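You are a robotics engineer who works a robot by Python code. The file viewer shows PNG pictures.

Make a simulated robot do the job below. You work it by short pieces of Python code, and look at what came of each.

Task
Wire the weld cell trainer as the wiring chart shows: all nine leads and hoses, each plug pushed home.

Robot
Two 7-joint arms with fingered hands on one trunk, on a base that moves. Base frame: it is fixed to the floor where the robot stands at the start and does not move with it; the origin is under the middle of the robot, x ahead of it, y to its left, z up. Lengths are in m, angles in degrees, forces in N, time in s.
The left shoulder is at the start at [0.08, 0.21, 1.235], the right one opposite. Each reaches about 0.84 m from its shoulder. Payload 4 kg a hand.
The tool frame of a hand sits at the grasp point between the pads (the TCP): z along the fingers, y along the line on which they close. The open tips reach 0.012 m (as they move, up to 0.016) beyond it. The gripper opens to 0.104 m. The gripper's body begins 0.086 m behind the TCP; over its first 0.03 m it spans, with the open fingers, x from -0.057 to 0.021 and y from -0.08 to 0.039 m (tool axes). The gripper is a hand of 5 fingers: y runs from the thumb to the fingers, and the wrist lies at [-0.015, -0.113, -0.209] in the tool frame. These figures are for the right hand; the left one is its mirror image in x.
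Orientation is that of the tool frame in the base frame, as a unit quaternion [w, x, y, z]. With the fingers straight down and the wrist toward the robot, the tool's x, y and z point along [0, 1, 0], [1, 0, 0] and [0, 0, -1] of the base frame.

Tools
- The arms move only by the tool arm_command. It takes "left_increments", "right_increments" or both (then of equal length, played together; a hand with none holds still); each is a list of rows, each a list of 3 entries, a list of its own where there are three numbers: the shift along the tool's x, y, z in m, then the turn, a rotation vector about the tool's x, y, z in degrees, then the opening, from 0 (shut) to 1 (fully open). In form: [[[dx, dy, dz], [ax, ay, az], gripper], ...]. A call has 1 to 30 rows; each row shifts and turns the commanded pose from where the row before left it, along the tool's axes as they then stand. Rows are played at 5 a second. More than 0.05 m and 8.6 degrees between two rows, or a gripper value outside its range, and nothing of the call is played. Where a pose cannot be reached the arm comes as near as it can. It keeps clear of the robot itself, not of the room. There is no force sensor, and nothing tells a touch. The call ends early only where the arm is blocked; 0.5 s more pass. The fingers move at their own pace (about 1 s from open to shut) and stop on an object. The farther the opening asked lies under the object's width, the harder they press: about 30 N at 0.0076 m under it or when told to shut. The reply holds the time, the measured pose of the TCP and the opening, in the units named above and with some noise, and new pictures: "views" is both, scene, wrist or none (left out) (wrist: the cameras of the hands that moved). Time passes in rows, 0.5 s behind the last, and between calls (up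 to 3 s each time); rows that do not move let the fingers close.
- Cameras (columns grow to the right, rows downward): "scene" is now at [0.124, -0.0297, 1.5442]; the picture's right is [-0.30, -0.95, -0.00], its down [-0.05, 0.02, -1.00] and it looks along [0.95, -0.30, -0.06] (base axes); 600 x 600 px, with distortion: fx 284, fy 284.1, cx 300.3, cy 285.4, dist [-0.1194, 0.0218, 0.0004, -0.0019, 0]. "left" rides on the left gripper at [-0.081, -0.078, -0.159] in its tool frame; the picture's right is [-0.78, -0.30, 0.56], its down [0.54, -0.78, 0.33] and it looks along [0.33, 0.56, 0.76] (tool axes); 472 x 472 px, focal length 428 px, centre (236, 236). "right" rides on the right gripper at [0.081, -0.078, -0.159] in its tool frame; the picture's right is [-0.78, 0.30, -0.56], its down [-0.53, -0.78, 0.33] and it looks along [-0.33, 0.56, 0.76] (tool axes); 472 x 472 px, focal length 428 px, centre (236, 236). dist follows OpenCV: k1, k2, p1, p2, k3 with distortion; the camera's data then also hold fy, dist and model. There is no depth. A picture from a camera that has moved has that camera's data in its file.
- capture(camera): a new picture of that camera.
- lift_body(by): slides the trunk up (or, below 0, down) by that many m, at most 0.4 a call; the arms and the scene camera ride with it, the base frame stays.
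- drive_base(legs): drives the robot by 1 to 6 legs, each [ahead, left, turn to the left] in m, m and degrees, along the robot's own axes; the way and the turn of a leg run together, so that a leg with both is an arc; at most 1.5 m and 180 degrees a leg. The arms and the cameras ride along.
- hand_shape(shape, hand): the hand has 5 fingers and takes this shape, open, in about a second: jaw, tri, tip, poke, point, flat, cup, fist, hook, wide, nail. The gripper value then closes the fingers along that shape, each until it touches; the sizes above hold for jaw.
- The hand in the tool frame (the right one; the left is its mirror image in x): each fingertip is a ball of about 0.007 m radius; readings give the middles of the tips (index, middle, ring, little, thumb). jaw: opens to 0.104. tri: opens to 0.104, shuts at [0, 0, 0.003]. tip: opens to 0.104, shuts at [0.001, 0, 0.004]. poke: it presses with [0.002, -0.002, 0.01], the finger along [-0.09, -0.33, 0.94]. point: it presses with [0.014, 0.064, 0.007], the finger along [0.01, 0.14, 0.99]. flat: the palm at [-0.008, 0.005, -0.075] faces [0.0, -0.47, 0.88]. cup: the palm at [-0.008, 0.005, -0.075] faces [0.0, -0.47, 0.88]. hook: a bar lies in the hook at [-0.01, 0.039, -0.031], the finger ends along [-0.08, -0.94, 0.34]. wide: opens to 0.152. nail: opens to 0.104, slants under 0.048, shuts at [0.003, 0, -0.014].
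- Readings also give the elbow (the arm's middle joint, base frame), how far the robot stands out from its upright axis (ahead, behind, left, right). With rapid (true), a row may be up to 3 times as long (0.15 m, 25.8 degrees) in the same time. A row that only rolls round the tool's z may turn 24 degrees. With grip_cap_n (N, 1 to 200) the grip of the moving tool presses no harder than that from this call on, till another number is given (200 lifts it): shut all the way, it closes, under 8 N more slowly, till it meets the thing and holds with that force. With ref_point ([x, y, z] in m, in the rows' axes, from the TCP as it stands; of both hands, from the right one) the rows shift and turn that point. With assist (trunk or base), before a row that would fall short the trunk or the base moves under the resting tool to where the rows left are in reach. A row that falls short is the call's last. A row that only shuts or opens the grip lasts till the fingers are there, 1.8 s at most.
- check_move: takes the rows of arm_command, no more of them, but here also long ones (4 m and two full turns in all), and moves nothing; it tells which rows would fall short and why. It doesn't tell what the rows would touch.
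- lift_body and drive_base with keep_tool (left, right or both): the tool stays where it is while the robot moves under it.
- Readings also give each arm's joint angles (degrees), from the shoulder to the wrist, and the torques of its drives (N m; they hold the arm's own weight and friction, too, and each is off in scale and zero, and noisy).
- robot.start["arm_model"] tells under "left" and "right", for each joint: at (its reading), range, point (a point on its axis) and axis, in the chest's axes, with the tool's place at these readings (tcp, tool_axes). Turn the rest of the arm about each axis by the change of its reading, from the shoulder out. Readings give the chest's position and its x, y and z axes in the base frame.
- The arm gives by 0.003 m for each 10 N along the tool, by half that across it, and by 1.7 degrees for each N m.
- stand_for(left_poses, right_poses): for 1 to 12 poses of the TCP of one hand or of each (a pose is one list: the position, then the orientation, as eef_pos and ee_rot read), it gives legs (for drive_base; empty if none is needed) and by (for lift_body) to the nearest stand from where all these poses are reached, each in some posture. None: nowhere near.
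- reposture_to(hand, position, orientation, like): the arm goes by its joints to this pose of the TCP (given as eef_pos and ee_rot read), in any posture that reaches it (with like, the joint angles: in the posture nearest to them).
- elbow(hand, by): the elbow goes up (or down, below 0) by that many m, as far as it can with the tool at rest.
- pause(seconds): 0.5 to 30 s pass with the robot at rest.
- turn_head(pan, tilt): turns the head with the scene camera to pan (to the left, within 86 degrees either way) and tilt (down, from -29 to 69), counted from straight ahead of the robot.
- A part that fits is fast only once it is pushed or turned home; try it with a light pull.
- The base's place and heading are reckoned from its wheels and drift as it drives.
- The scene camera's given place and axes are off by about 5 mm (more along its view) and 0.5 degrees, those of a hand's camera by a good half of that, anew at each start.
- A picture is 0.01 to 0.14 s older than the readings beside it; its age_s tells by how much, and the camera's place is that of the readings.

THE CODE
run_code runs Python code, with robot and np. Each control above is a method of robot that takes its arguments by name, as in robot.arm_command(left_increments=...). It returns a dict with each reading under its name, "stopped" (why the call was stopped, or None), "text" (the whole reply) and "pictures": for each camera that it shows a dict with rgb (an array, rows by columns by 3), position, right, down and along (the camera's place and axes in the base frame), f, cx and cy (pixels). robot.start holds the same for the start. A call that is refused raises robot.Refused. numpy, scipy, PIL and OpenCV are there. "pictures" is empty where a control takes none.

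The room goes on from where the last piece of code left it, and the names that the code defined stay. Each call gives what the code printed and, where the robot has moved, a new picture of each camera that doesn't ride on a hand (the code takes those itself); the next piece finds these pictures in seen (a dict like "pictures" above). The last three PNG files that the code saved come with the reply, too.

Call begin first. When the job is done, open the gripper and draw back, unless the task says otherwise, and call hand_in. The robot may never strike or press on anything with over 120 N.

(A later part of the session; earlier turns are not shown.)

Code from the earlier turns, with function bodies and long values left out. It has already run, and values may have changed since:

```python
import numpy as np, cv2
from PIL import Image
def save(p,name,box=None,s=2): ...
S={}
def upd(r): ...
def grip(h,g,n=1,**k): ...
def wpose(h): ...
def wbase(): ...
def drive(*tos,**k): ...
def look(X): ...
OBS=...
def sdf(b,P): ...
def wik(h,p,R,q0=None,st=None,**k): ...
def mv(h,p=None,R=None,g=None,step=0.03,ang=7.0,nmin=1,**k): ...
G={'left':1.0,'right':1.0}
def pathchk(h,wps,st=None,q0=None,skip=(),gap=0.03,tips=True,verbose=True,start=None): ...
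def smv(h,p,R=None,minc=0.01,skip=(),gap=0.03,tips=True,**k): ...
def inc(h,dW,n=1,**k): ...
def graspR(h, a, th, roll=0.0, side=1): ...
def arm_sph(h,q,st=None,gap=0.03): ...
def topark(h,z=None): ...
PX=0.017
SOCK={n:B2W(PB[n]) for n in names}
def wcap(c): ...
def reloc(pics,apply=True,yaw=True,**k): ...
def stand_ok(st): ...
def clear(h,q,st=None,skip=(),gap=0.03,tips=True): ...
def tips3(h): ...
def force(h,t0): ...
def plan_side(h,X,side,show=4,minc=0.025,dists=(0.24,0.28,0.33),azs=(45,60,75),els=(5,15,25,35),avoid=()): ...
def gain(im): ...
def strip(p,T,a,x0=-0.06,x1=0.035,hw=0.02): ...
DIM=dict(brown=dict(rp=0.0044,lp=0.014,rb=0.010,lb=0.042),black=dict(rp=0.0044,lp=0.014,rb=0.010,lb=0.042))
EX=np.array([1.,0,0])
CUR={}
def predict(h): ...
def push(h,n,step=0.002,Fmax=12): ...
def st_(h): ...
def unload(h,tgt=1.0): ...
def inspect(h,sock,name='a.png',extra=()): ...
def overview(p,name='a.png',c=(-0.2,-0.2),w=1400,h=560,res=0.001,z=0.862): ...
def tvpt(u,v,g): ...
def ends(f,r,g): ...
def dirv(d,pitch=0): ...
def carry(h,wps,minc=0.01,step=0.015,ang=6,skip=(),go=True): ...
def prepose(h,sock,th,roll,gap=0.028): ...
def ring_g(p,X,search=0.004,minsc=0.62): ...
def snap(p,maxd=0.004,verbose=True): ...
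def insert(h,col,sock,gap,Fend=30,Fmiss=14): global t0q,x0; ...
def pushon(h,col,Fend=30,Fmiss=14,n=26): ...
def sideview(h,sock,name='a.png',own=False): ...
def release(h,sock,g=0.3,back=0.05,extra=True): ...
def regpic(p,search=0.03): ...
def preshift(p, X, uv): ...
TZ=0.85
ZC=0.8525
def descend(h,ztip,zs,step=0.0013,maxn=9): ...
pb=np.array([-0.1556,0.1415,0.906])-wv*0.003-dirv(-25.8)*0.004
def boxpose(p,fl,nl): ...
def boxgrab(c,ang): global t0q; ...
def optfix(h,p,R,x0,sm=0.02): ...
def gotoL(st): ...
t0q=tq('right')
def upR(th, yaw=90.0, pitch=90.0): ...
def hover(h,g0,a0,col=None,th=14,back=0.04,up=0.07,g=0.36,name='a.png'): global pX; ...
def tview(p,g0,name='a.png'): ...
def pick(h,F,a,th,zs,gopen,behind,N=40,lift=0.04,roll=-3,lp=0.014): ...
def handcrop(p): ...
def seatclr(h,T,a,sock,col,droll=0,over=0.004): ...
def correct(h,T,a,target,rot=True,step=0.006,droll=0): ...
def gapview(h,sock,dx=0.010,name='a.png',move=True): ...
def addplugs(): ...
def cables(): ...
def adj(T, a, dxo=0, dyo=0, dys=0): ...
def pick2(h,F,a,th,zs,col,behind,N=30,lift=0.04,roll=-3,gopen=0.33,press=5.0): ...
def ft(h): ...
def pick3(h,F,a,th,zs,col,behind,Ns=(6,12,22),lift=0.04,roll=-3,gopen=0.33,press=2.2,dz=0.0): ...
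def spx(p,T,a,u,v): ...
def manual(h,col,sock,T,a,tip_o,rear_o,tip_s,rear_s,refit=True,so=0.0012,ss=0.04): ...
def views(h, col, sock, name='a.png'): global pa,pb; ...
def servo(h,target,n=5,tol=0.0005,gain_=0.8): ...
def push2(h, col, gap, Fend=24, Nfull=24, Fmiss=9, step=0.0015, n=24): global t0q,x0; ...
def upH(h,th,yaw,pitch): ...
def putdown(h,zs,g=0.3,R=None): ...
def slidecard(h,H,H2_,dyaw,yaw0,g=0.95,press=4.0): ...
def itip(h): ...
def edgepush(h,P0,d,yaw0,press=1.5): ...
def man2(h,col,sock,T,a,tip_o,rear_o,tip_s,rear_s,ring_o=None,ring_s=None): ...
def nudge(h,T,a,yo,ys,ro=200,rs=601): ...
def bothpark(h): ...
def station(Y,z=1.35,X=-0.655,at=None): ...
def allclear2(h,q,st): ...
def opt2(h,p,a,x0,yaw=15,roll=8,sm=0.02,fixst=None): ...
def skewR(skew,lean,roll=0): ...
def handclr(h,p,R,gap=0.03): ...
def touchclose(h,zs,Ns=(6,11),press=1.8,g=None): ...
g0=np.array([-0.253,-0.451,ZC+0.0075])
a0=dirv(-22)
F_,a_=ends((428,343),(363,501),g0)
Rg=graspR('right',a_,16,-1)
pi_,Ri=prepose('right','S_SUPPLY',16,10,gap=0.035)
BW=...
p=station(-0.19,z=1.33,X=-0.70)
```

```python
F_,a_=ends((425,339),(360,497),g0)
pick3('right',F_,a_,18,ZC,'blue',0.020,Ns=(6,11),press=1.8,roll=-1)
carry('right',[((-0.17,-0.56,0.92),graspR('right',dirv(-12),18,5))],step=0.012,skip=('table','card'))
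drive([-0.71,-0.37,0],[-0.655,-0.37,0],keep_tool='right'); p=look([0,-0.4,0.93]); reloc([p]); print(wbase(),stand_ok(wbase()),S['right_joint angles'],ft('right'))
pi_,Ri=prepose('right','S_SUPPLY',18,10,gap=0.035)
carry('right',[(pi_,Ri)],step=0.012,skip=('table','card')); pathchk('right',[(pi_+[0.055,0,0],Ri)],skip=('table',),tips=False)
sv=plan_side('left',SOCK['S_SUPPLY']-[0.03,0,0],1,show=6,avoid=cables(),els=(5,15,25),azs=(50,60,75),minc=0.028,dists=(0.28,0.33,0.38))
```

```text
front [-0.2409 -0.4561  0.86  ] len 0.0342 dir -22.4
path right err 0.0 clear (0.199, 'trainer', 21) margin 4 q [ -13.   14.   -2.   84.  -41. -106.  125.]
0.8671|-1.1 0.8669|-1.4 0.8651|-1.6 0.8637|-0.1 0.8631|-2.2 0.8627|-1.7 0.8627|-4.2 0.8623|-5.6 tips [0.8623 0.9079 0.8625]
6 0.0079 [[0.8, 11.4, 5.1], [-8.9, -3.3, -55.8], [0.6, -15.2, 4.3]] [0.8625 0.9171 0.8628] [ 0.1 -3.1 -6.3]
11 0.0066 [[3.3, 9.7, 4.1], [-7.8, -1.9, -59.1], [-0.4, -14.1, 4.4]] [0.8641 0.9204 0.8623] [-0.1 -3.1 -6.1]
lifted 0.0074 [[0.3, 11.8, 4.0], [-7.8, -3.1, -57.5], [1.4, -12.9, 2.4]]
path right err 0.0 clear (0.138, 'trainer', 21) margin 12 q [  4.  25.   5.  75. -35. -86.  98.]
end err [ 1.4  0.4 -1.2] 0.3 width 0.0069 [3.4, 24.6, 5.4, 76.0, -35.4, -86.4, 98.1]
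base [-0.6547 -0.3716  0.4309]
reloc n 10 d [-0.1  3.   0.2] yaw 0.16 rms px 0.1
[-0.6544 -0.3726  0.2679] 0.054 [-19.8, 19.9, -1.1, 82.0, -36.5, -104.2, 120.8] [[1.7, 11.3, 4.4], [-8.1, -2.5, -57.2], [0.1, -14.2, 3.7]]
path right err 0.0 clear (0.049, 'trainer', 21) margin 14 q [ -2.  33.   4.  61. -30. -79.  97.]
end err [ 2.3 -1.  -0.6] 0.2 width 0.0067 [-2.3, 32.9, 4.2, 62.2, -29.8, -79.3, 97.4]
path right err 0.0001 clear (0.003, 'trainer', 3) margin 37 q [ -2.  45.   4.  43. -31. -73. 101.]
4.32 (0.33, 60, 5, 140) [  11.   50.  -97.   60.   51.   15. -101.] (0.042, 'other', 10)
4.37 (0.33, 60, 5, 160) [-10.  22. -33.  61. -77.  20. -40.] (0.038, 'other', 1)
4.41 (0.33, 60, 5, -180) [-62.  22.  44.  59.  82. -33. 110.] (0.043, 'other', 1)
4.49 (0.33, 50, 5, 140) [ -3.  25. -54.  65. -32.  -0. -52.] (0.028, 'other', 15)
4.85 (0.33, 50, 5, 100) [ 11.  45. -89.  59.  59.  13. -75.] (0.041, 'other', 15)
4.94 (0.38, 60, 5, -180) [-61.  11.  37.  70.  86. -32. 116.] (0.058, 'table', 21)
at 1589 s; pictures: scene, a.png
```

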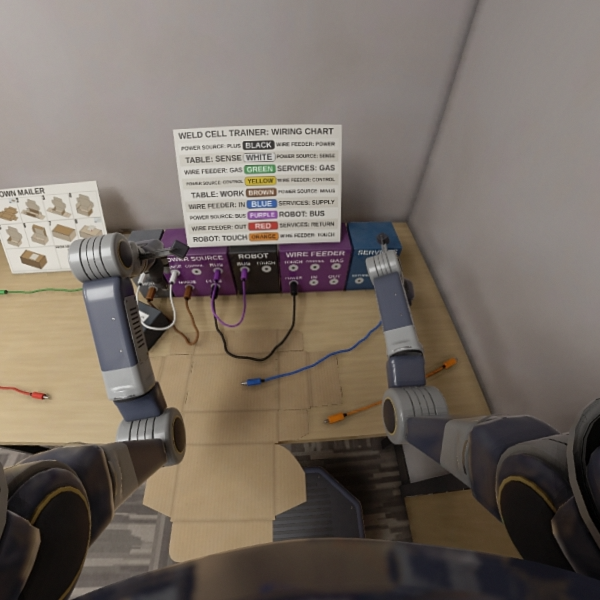

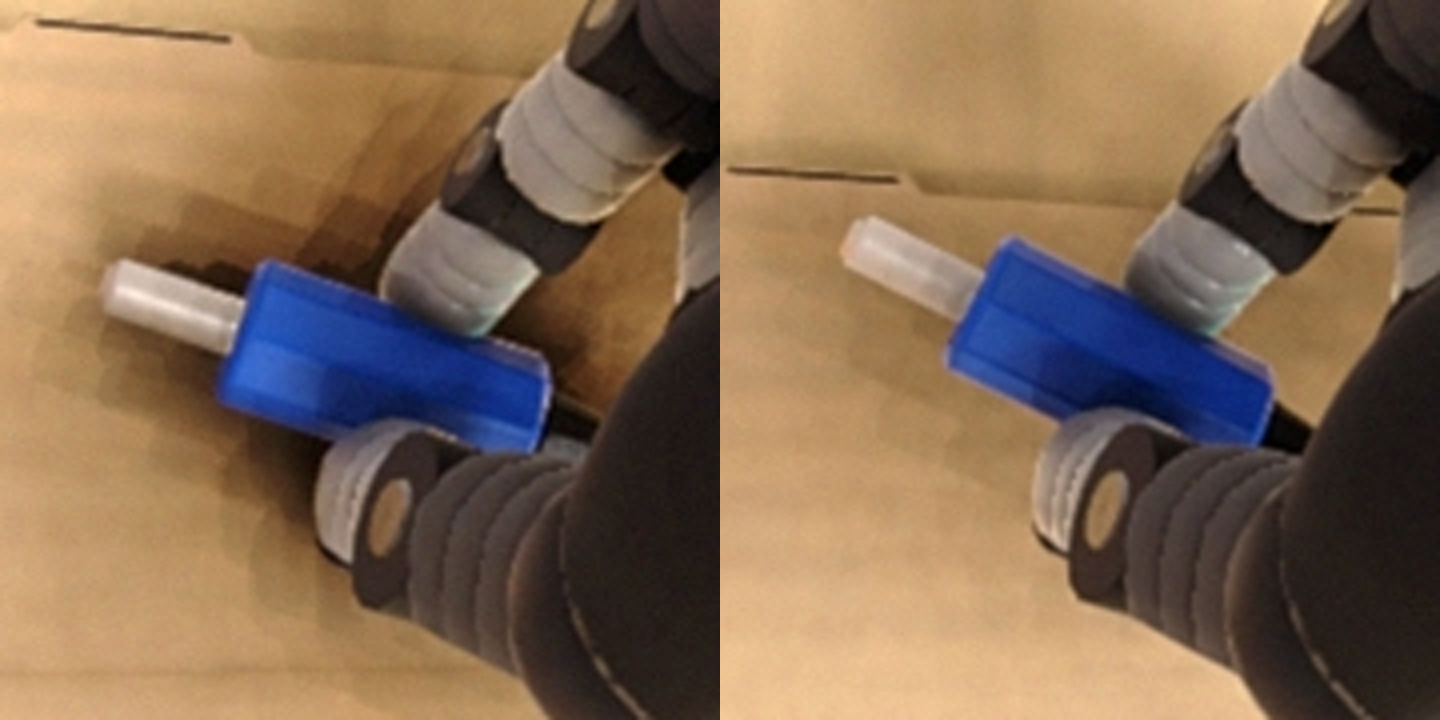

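```python
mv('left',sv[0][4],sv[0][5],g=0.3)
T,a=views('right','blue','S_SUPPLY'); save(pb,'b.png')
```

```text
snap right ['S_SUPPLY'] 1 [ 2.2  1.2 -0.3] [-0.01 -0.03 -0.  ] res px 0.02
snap left ['F_GAS', 'S_GAS', 'S_RETURN', 'S_SUPPLY'] 0 [ 1.6 -2.8  0.5] [-0.04  0.01  0.02] res px 0.13
pred tip-socket [-34.6  -3.3  -0.9]
at 1598 s; pictures: scene, a.png, b.png
```

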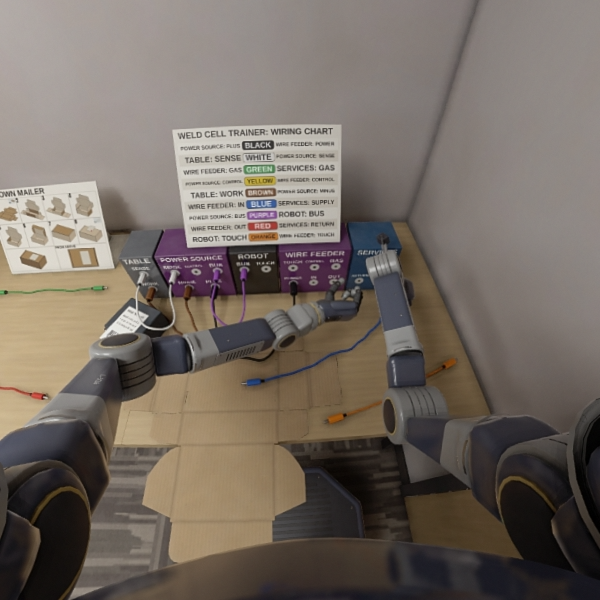

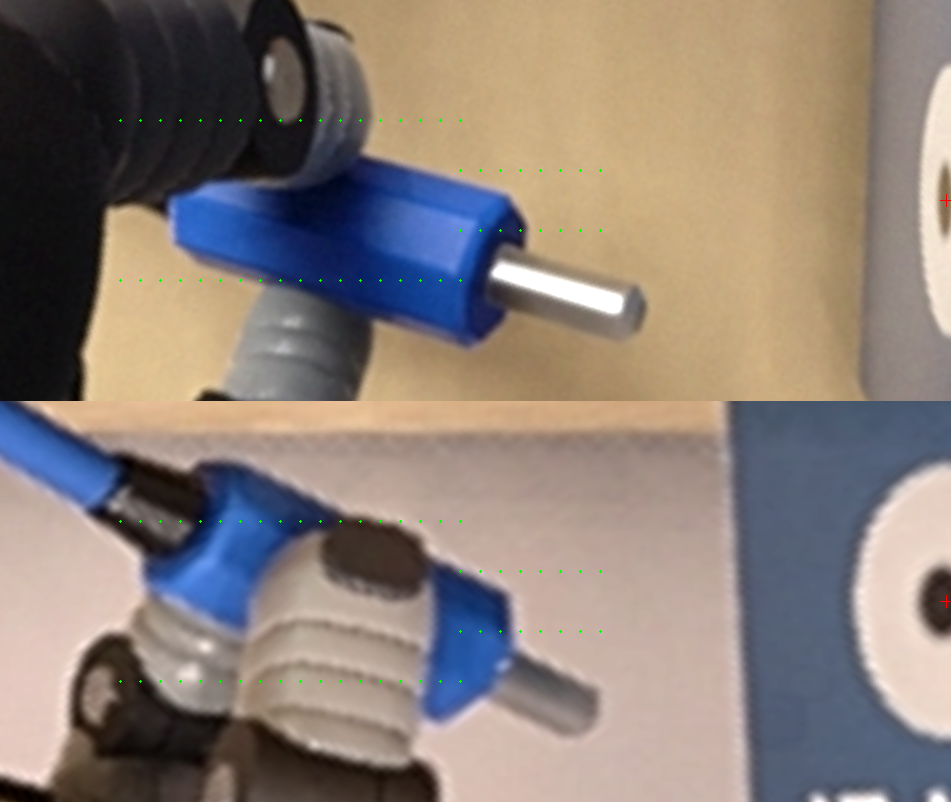

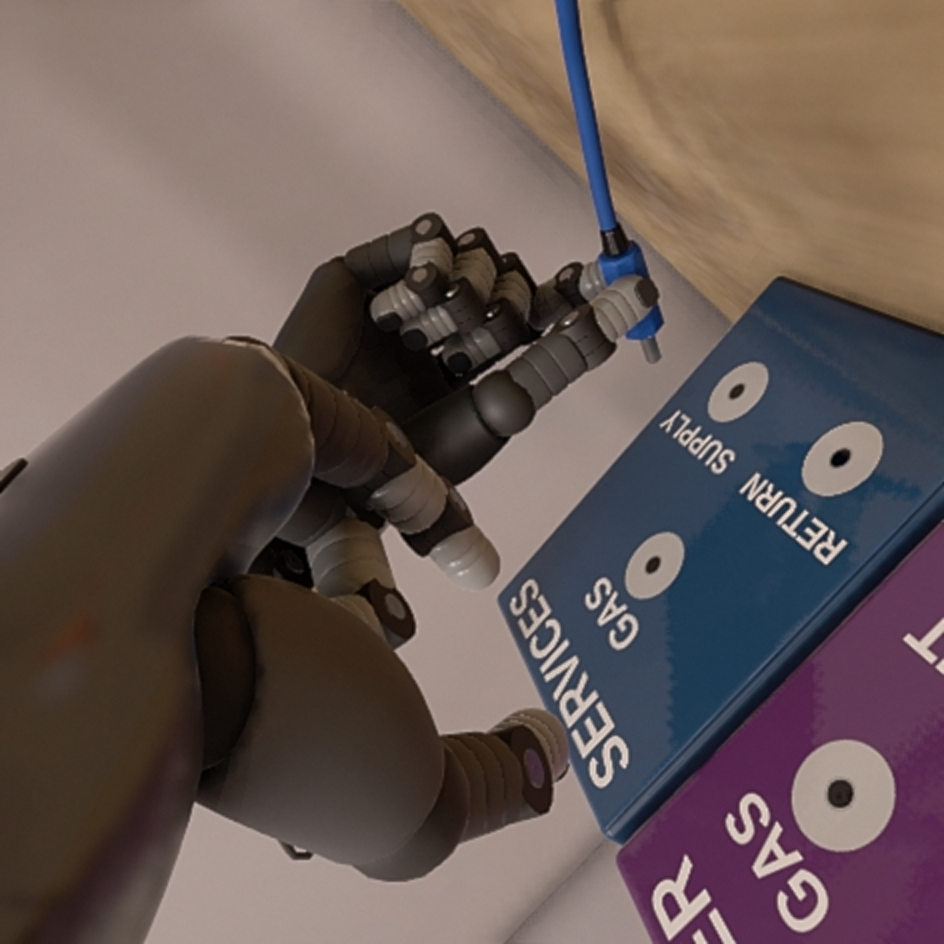

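```python
carry('right',[((-0.105,-0.655,0.89),graspR('right',dirv(6),5,0))],step=0.01,ang=4,skip=('table','card'))
p,R=wpose('right'); mv('right',p+[0,0,TZ+0.0115-tips3('right')[[0,2],2].min()],R,step=0.008); G['right']=0.3; grip('right',0.3); inc('right',[-0.02,0,0.05],4)
g0=np.array([-0.10,-0.655,TZ+0.0075]); hover('right',g0,dirv(0),th=18,g=0.33,up=0.06)
```

```text
path right err 0.0 clear (0.01, 'other', 20) margin 27 q [ -4.  29.  -1.  64. -37. -88.  90.]
end err [ 0.4  2.3 -1.6] 0.5 width 0.0055 [-4.7, 29.2, -0.6, 64.3, -36.7, -88.4, 89.9]
mv err right [-0.001  -0.002   0.0184] 0.2
path right err 0.0 clear (0.033, 'other', 20) margin 22 q [ -6.  17.  -0.  83. -39. -88. 100.]
at 1604 s; pictures: scene, a.png
```

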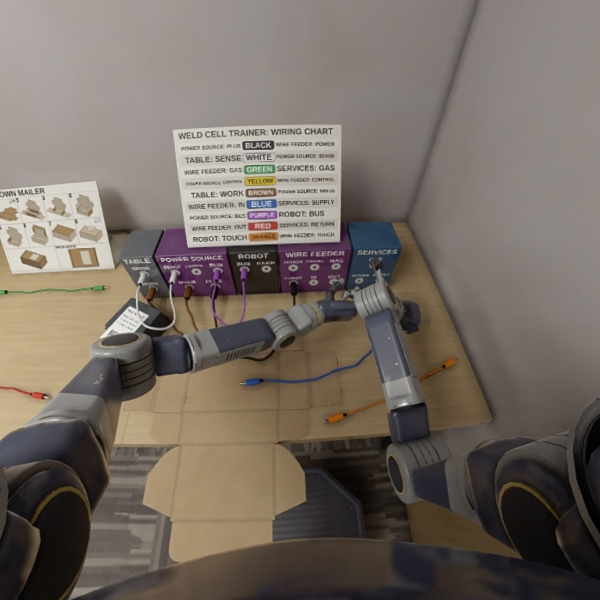

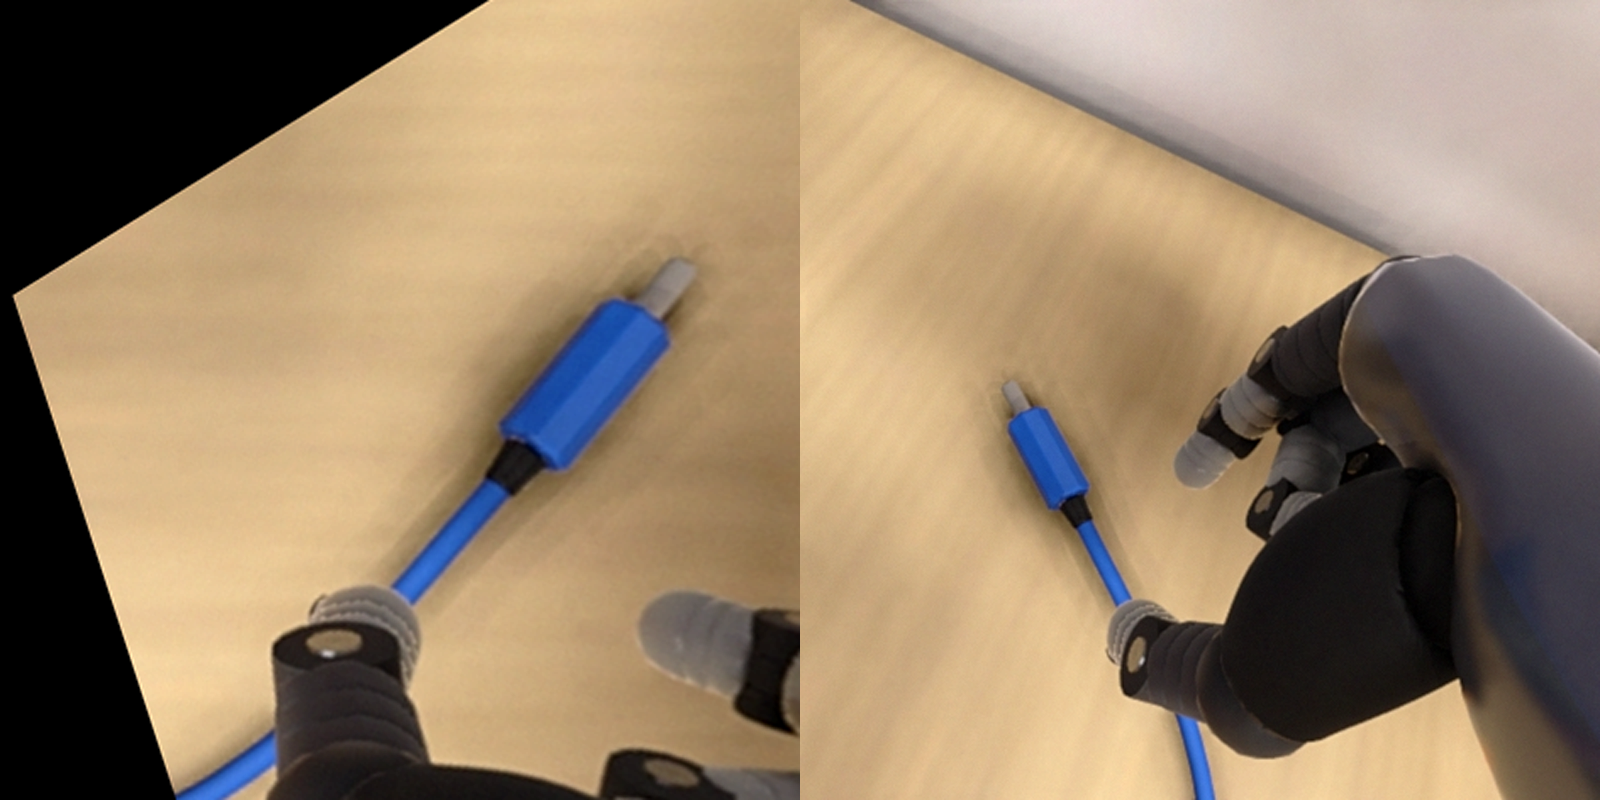

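```python
pL,RL=wpose('left'); smv('left',pL+[-0.06,0.14,0.07],minc=0.02)
F_,a_=ends((642,318),(530,450),g0)
pathchk('right',[(F_-a_*0.018,graspR('right',dirv(-32),20))],start=wpose('right'),skip=('table',))
pick3('right',F_,dirv(-34),20,TZ,'blue',0.018,Ns=(6,11),press=1.8,roll=-1,lift=0.015)
carry('right',[((-0.09,-0.745,0.875),graspR('right',dirv(-30),20)),((-0.155,-0.69,0.875),graspR('right',dirv(0),16))],step=0.01,ang=4,skip=('table','card'))
putdown('right',TZ,g=0.3); upd(robot.hand_shape(shape='tri',hand='right'))
g0=np.array([-0.15,-0.695,TZ+0.0075]); hover('right',g0,dirv(-10),th=12,g=0.33,up=0.06)
```

```text
path left err 0.0 clear (0.033, 'other', 15) margin 31 q [  47.   61. -116.   94.   52.   12. -101.]
front [-0.0837 -0.7035  0.8575] len 0.0346 dir -40.3
path right err 0.0001 clear (0.028, 'trainer', 21) margin 25 q [ -6.  38.   5.  42. -44. -89. 135.]
path right err 0.0001 clear (0.042, 'trainer', 21) margin 19 q [ -6.  39.   5.  48. -45. -96. 132.]
0.8639|-0.2 0.8637|0.1 0.8622|0.1 0.8604|-0.0 0.8599|0.1 0.8587|-3.3 tips [0.8587 0.9027 0.8589]
6 0.0098 [[1.6, 10.8, 4.1], [-9.6, -2.9, -52.6], [0.9, -15.1, 3.3]] [0.8583 0.9076 0.8585] [-0.7 -0.7 -2.6]
11 0.0097 [[0.8, 9.8, 3.9], [-8.9, -2.8, -57.7], [1.1, -13.6, 2.8]] [0.8583 0.9127 0.8592] [-0.7 -0.9 -2.7]
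lifted 0.0099 [[0.8, 11.0, 4.5], [-9.5, -3.2, -58.0], [1.1, -13.6, 2.8]]
path right err 0.0 clear (0.027, 'trainer', 21) margin 25 q [ -2.  14.   1.  80. -38. -80.  98.]
end err [1.1 0.8 2.1] 0.1 width 0.0103 [-1.7, 13.4, 1.3, 80.3, -38.0, -80.3, 97.8]
path right err 0.0 clear (0.054, 'table', 1) margin 18 q [ -4.  16.   2.  87. -39. -97.  99.]
at 1628 s; pictures: scene, a.png
```

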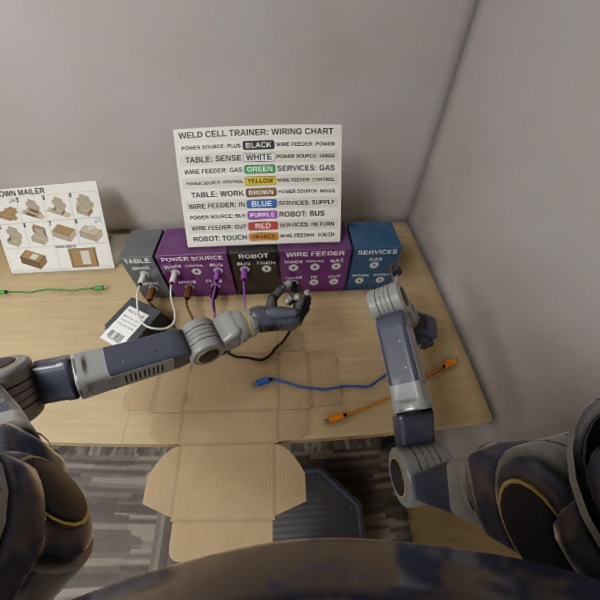

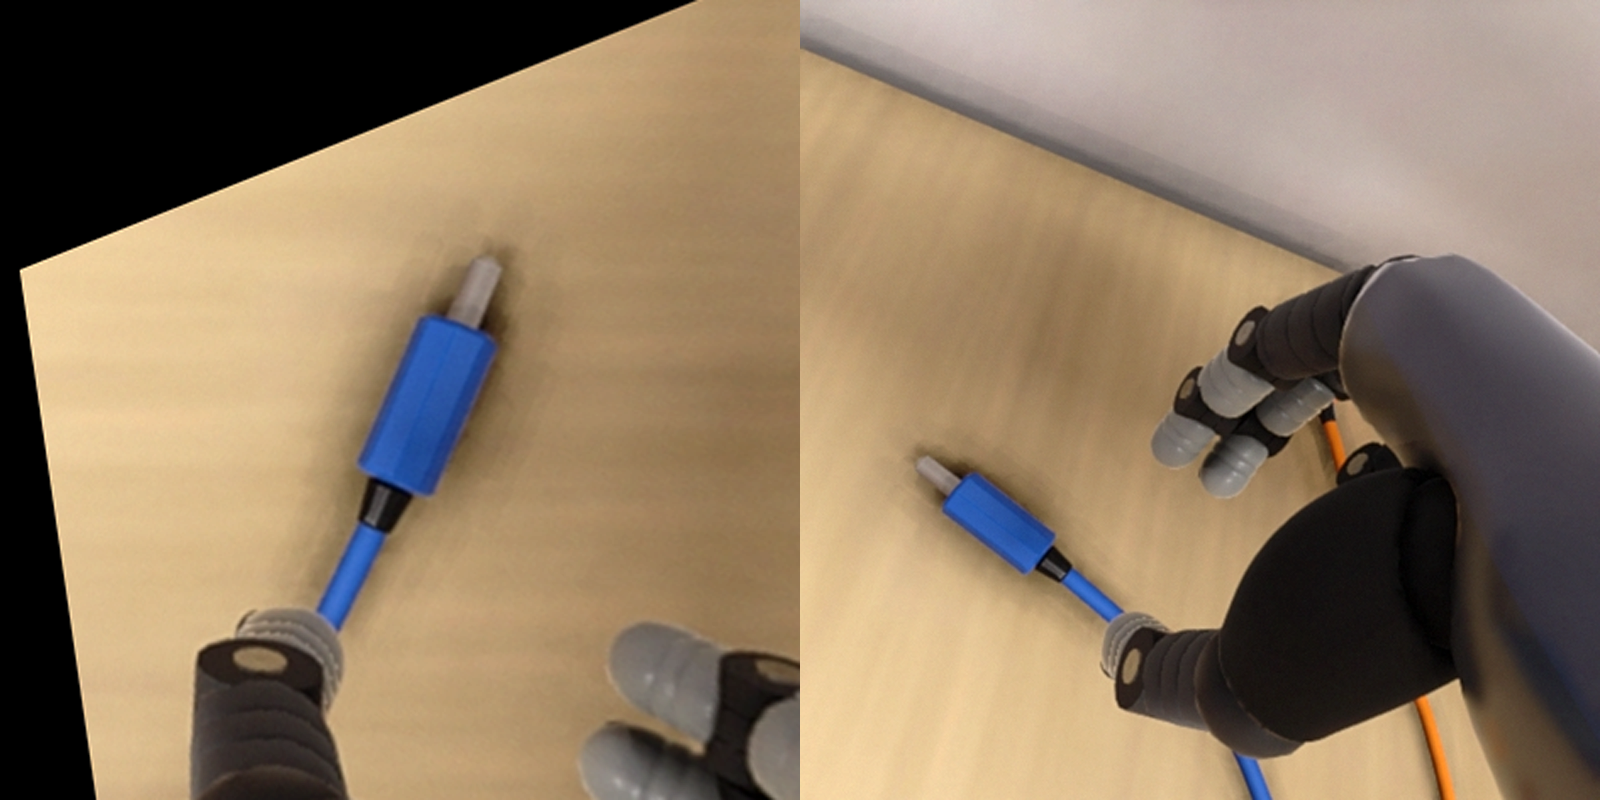

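```python
F_,a_=ends((460,327),(395,482),g0)
pick3('right',F_,a_,9,TZ,'blue',0.020,Ns=(6,10),press=1.8,roll=-3,lift=0.03); Image.open('a.png').save('b.png')
pi_,Ri=prepose('right','S_SUPPLY',9,15,gap=0.052)
carry('right',[(pi_,Ri)],step=0.012,skip=('table','card'))
smv('left',sv[0][4]+[-0.02,0.025,0.003],sv[0][5],minc=0.02)
T,a=views('right','blue','S_SUPPLY')
```

```text
front [-0.1355 -0.7071  0.8575] len 0.0336 dir -22.8
path right err 0.0 clear (0.065, 'trainer', 21) margin 14 q [  -4.   29.    4.   64.  -42. -101.  111.]
0.8620|-1.3 0.8611|-1.4 0.8590|-1.3 0.8594|-1.0 0.8586|-2.1 tips [0.8621 0.8586 0.8594]
6 0.01 [[8.5, 11.1, 4.4], [-7.6, 11.0, 3.5], [-0.3, -15.2, 3.0]] [0.8598 0.8582 0.8585] [ 0.3 -0.2 -1.3]
10 0.0101 [[8.5, 11.1, 4.4], [-9.0, 10.5, 4.5], [-0.1, -13.4, 3.3]] [0.8596 0.8568 0.8582] [-0.1  0.  -0.9]
lifted 0.0101 [[8.5, 11.1, 4.4], [-9.0, 10.5, 4.5], [-0.1, -13.4, 3.3]]
path right err 0.0 clear (0.041, 'trainer', 21) margin 18 q [ -1.  37.   6.  59. -25. -86.  89.]
end err [ 1.5  1.1 -0.4] 0.2 width 0.0101 [-1.1, 36.9, 6.4, 59.4, -25.6, -86.8, 89.1]
path left err 0.0 clear (0.056, 'table', 21) margin 33 q [  19.   48. -100.   68.   52.   13. -105.]
snap right ['S_SUPPLY'] 0 [ 0.7 -0.5  0.2] [ 0.01 -0.01  0.01] res px 0.02
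snap left ['F_GAS', 'S_GAS', 'S_RETURN', 'S_SUPPLY'] 0 [ 1.4 -1.   0.3] [-0.06  0.02  0.01] res px 0.11
pred tip-socket [-50.9  -0.3   1.4]
at 1642 s; pictures: scene, b.png, a.png
```

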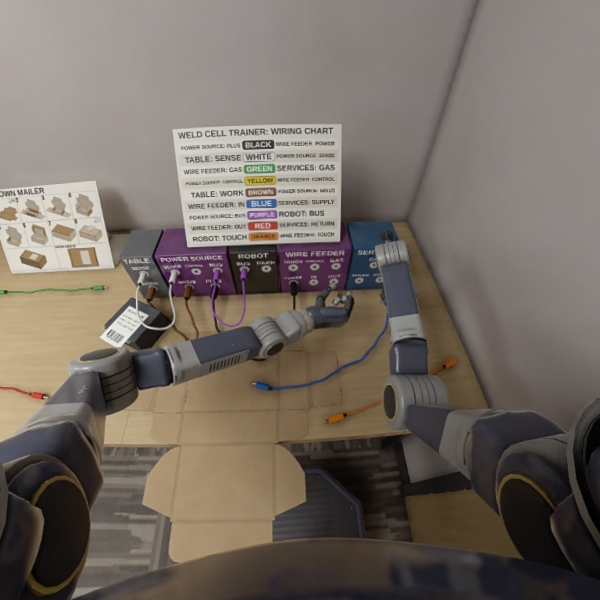

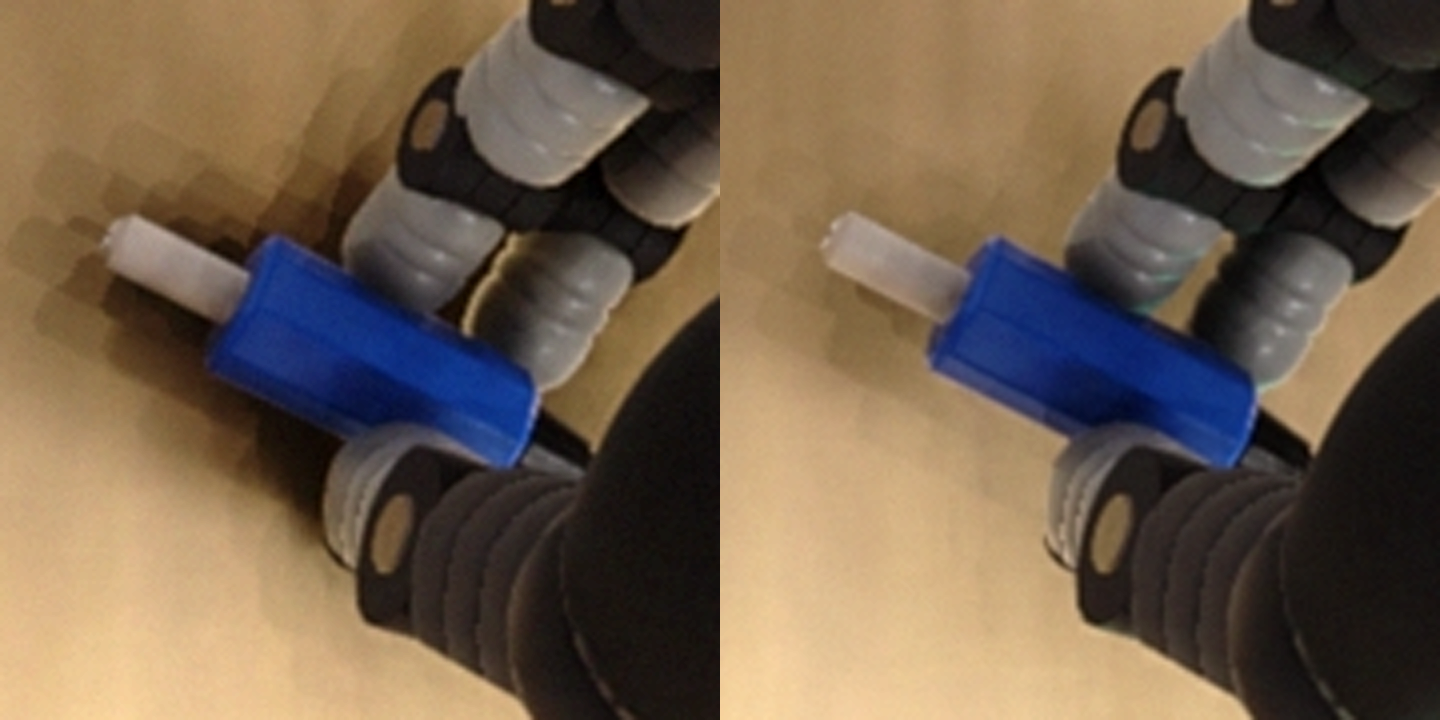

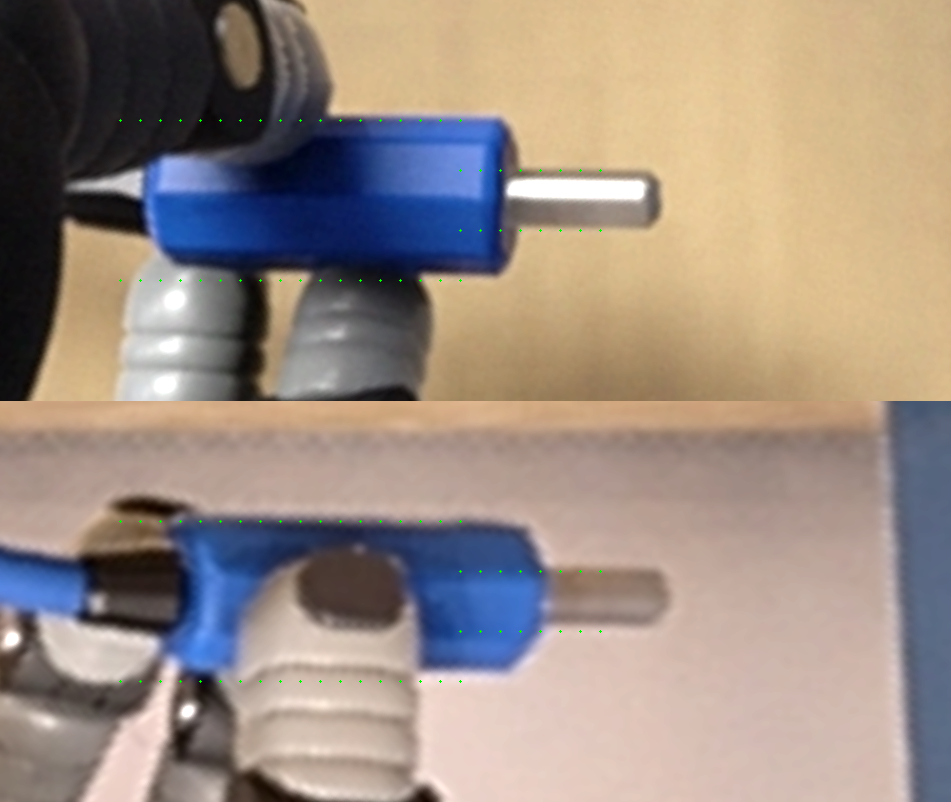

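```python
DIM['blue']=dict(rp=0.0028,lp=0.015,rb=0.0078,lb=0.034)
T,a=man2('right','blue','S_SUPPLY',T,a,(653,199),(168,188),(655,597),(180,592))
seatclr('right',T,a,'S_SUPPLY','blue',0)
correct('right',T,a,SOCK['S_SUPPLY']-[0.016,0,0],step=0.006)
T,a=views('right','blue','S_SUPPLY')
```

```text
len 0.0483 res px 0.2 1.0 tip-socket [-45.5   0.1  -0.3] yaw,pitch [-1.4  0.3]
droll 0 err 0.0001 [  1.  52.   6.  35. -27. -78.  92.] {'chart': (0.078, 21), 'trainer': (0.004, 3), 'table': (0.056, 4)} (0.081, 'other', 36)
snap right NONE
snap left ['F_GAS', 'S_GAS', 'S_RETURN', 'S_SUPPLY'] 0 [ 1.4 -1.   0.4] [-0.06  0.02  0.01] res px 0.11
pred tip-socket [-15.7   0.1  -0.8]
at 1644 s; pictures: scene, a.png
```

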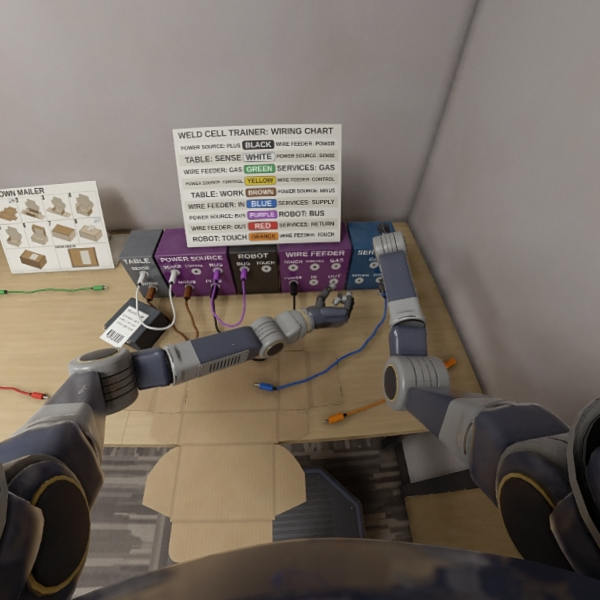

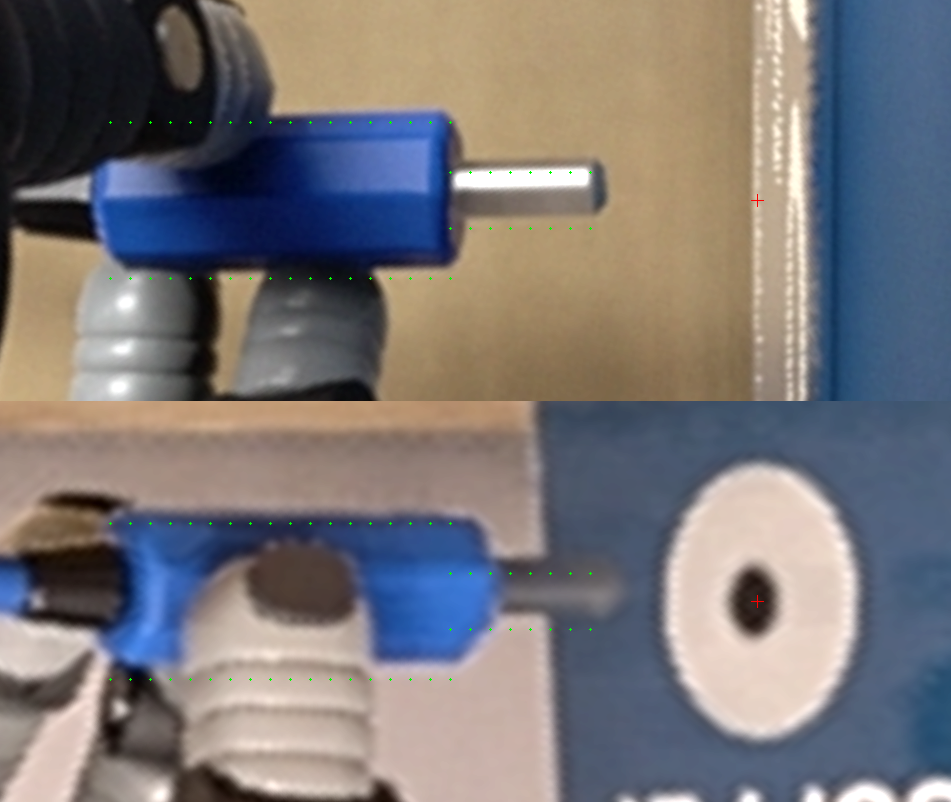

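```python
T,a=views('right','blue','S_SUPPLY'); print(T,a,wpose('right')[0])
```

```text
snap right NONE
snap left ['F_GAS', 'S_GAS', 'S_RETURN', 'S_SUPPLY'] 0 [ 1.4 -1.   0.4] [-0.06  0.02  0.01] res px 0.11
pred tip-socket [-15.7   0.1  -0.8]
[ 0.0013 -0.6583  0.8998] [1. 0. 0.] [-0.0385 -0.6604  0.9043]
at 1644 s; pictures: a.png
```

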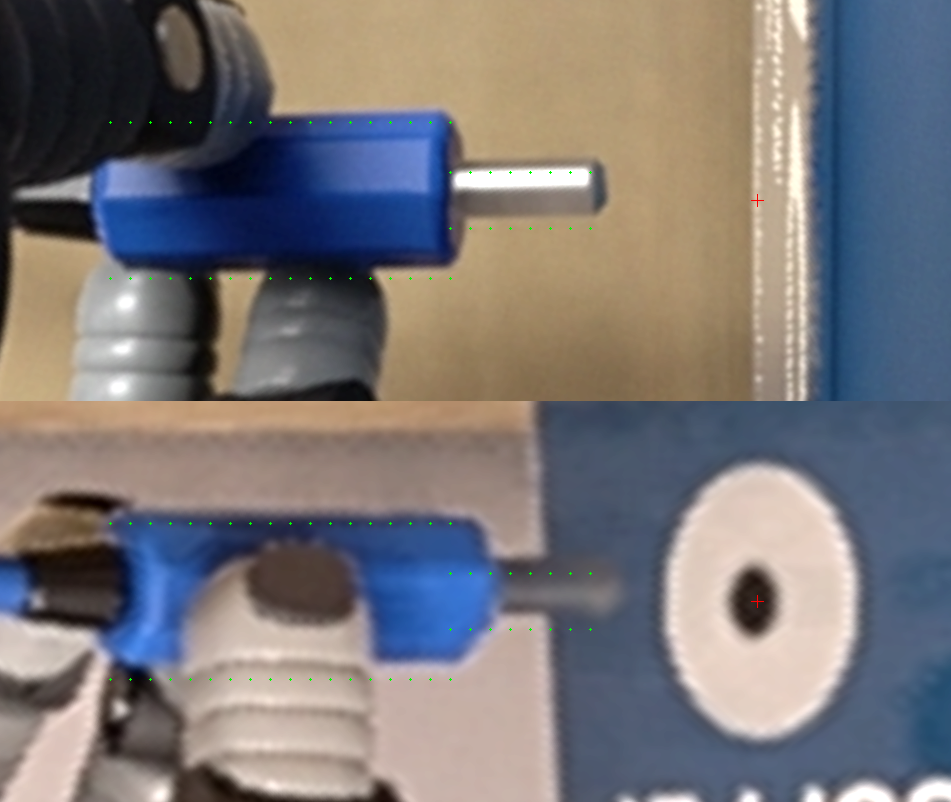

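```python
import inspect as pyinspect
def inspect(h,sock,extra=(),name='a.png'):
    ims=[]
    for c in [h]+list(extra):
        p,_=snap(wcap(c),verbose=False); ims.append(gain(strip(p,SOCK[sock],EX,-0.07,0.025,0.02)[0]))
    Image.fromarray(np.vstack(ims)).save(name)
nudge('right',T,a,186,585,ro=196)
T,a=views('right','blue','S_SUPPLY')
```

```text
off [ 0.    0.77 -1.53]
snap right NONE
snap left ['F_GAS', 'S_GAS', 'S_RETURN', 'S_SUPPLY'] 0 [ 1.4 -0.9  0.3] [-0.06  0.02  0.01] res px 0.11
pred tip-socket [-15.5   1.    1.1]
at 1644 s; pictures: scene, a.png
```

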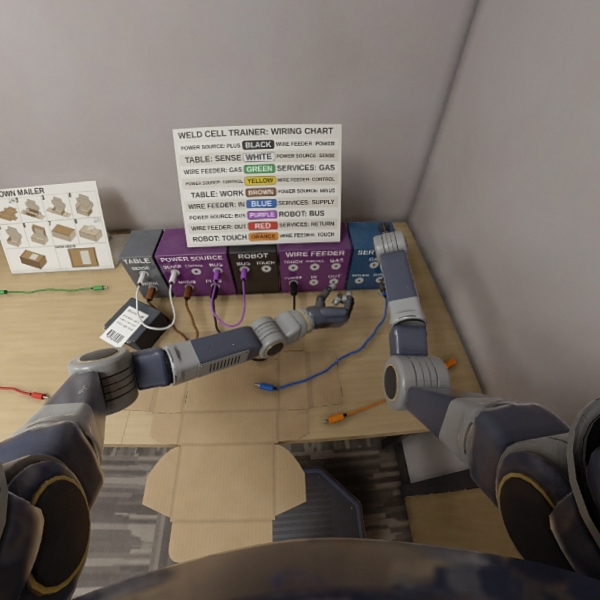

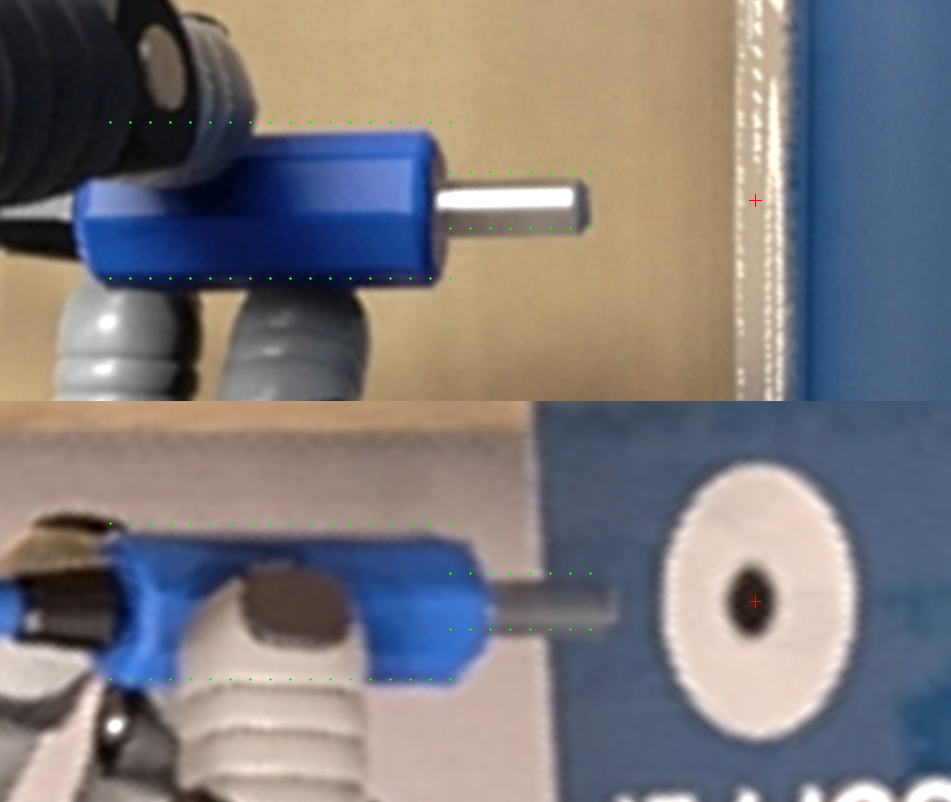

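```python
ok=push2('right','blue',0.0157,Nfull=28,Fend=23)
sideview('right','S_SUPPLY',own=True)
```

```text
-2:-1.3|-0,0,-0  0:-1.2|0,-0,-0  2:-0.2|0,0,-0  3:2.1|2,-0,-0  5:3.1|3,0,-0  6:4.3|5,0,-0  GRIP  8:3.7|7,-0,-2  9:4.0|9,-1,-3  10:4.9|11,0,-3  12:6.2|12,0,-3  13:6.3|14,0,-4  15:7.3|16,-0,-5  16:7.8|17,-0,-5  18:8.9|18,1,-5  20:10.7|19,1,-6  21:21.2|5,4,-11  23:21.9|5,5,-11  24:21.8|7,4,-12  26:22.0|10,4,-11  27:23.8|11,4,-12
[[7.8, 0.6, 3.0], [-9.8, 6.8, 4.1], [-1.9, 0.3, -0.9]]
snap right NONE
at 1657 s; pictures: scene, a.png
```

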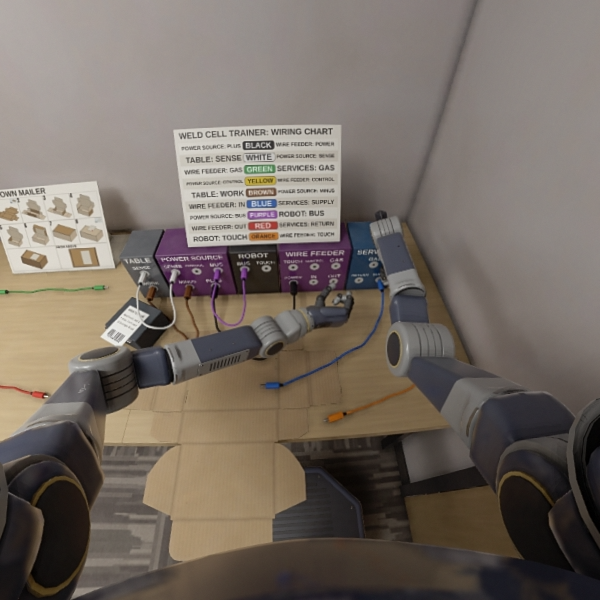

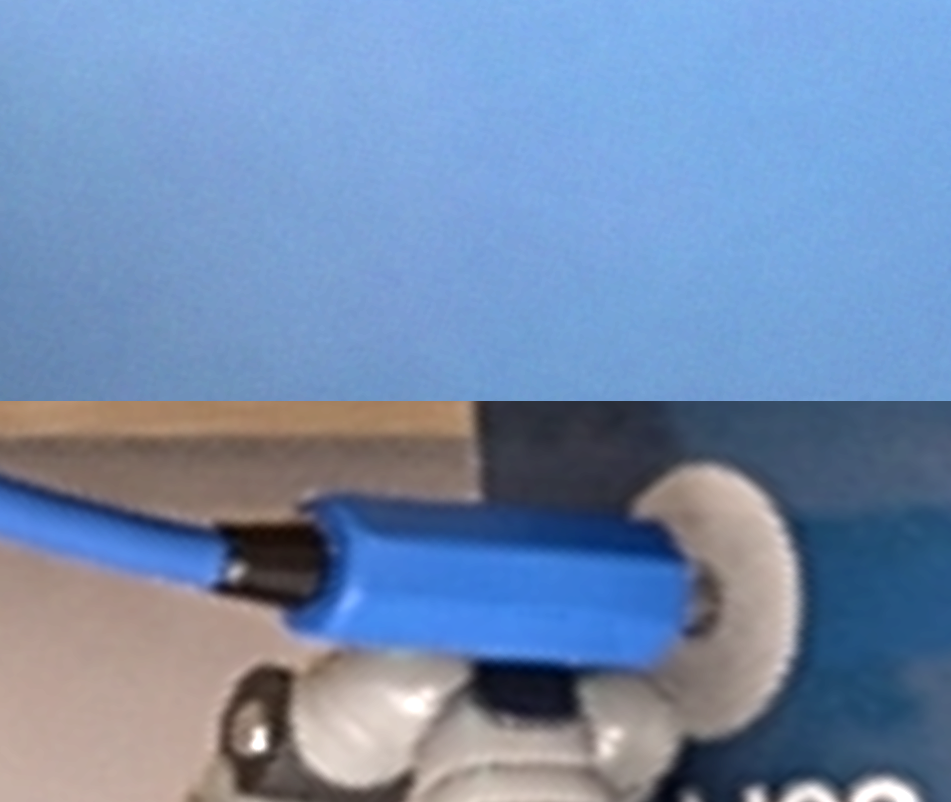

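```python
inc('right',[-0.004,0,0.006],2); print(force('right',t0q).round(1)); inc('right',[-0.012,0,0.012],3); print(force('right',t0q).round(1))
G['right']=0.28; grip('right',0.28,grip_cap_n=10)
inc('right',[-0.02,0,0.01],3)
sideview('right','S_SUPPLY',own=True); print(wpose('right')[0])
```

```text
[ 2.4  3.6 -1.3]
[-0.6  0.3  0.4]
snap right NONE
[-0.0323 -0.6601  0.9363]
at 1662 s; pictures: scene, a.png
```

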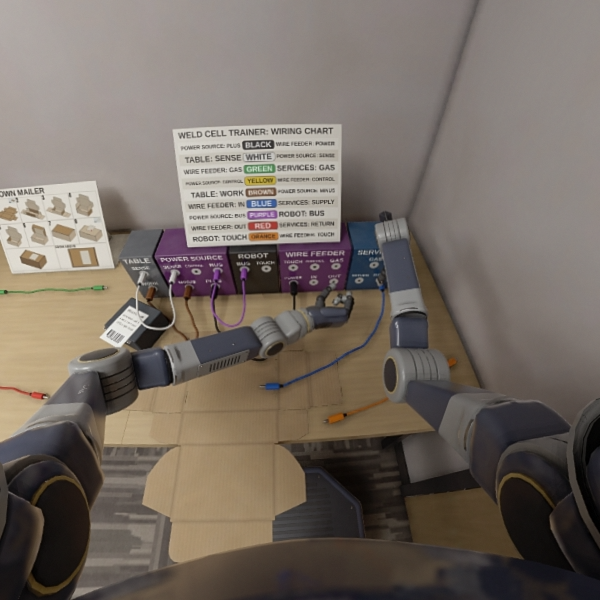

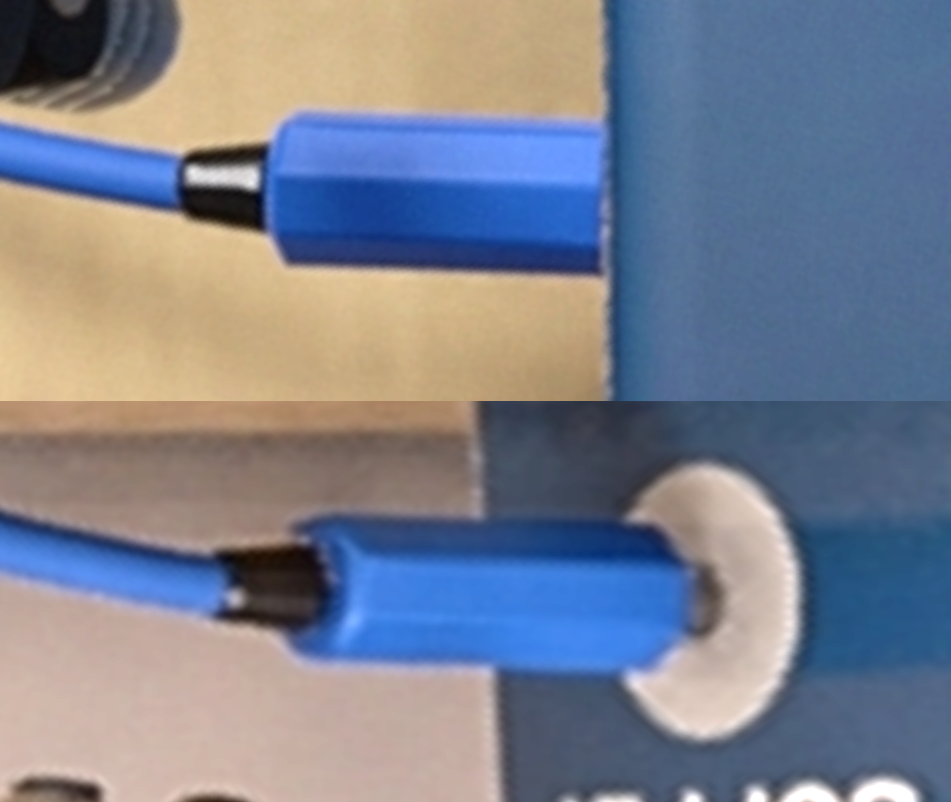

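```python
h='right'
upd(robot.hand_shape(shape='tip',hand=h)); G[h]=0.22; grip(h,0.22,grip_cap_n=8); print(ft(h))
R=wpose(h)[1]; print(R.round(2))
tgt=np.array([PX-0.043-0.009,SOCK['S_SUPPLY'][1]+0.001,SOCK['S_SUPPLY'][2]-0.003])
p=tgt-R@np.array([0.003,0,0.004])
q,e=wik(h,p+[0.015,0,0],R,S[h+'_joint angles']); P,r=arm_sph(h,q,None,0.015); print({k:round(float((sdf(OBS[k],P)-r)[3:].min()),3) for k in('chart','trainer','table')})
mv(h,p-R[:,2]*0.02,R,step=0.01); mv(h,p,R,step=0.007)
print(tips3(h)); sideview(h,'S_SUPPLY',own=True)
```

```text
[[1.5, 18.1, 4.1], [-9.3, -3.9, -46.9], [0.2, -21.3, 3.0]]
[[ 0.99  0.02  0.15]
 [-0.02 -0.97  0.25]
 [ 0.15 -0.25 -0.96]]
{'chart': 0.08, 'trainer': 0.024, 'table': 0.051}
[[-0.0358 -0.6737  0.8918]
 [-0.0545 -0.6651  0.9445]
 [-0.0373 -0.6378  0.9026]]
snap right NONE
at 1666 s; pictures: scene, a.png
```

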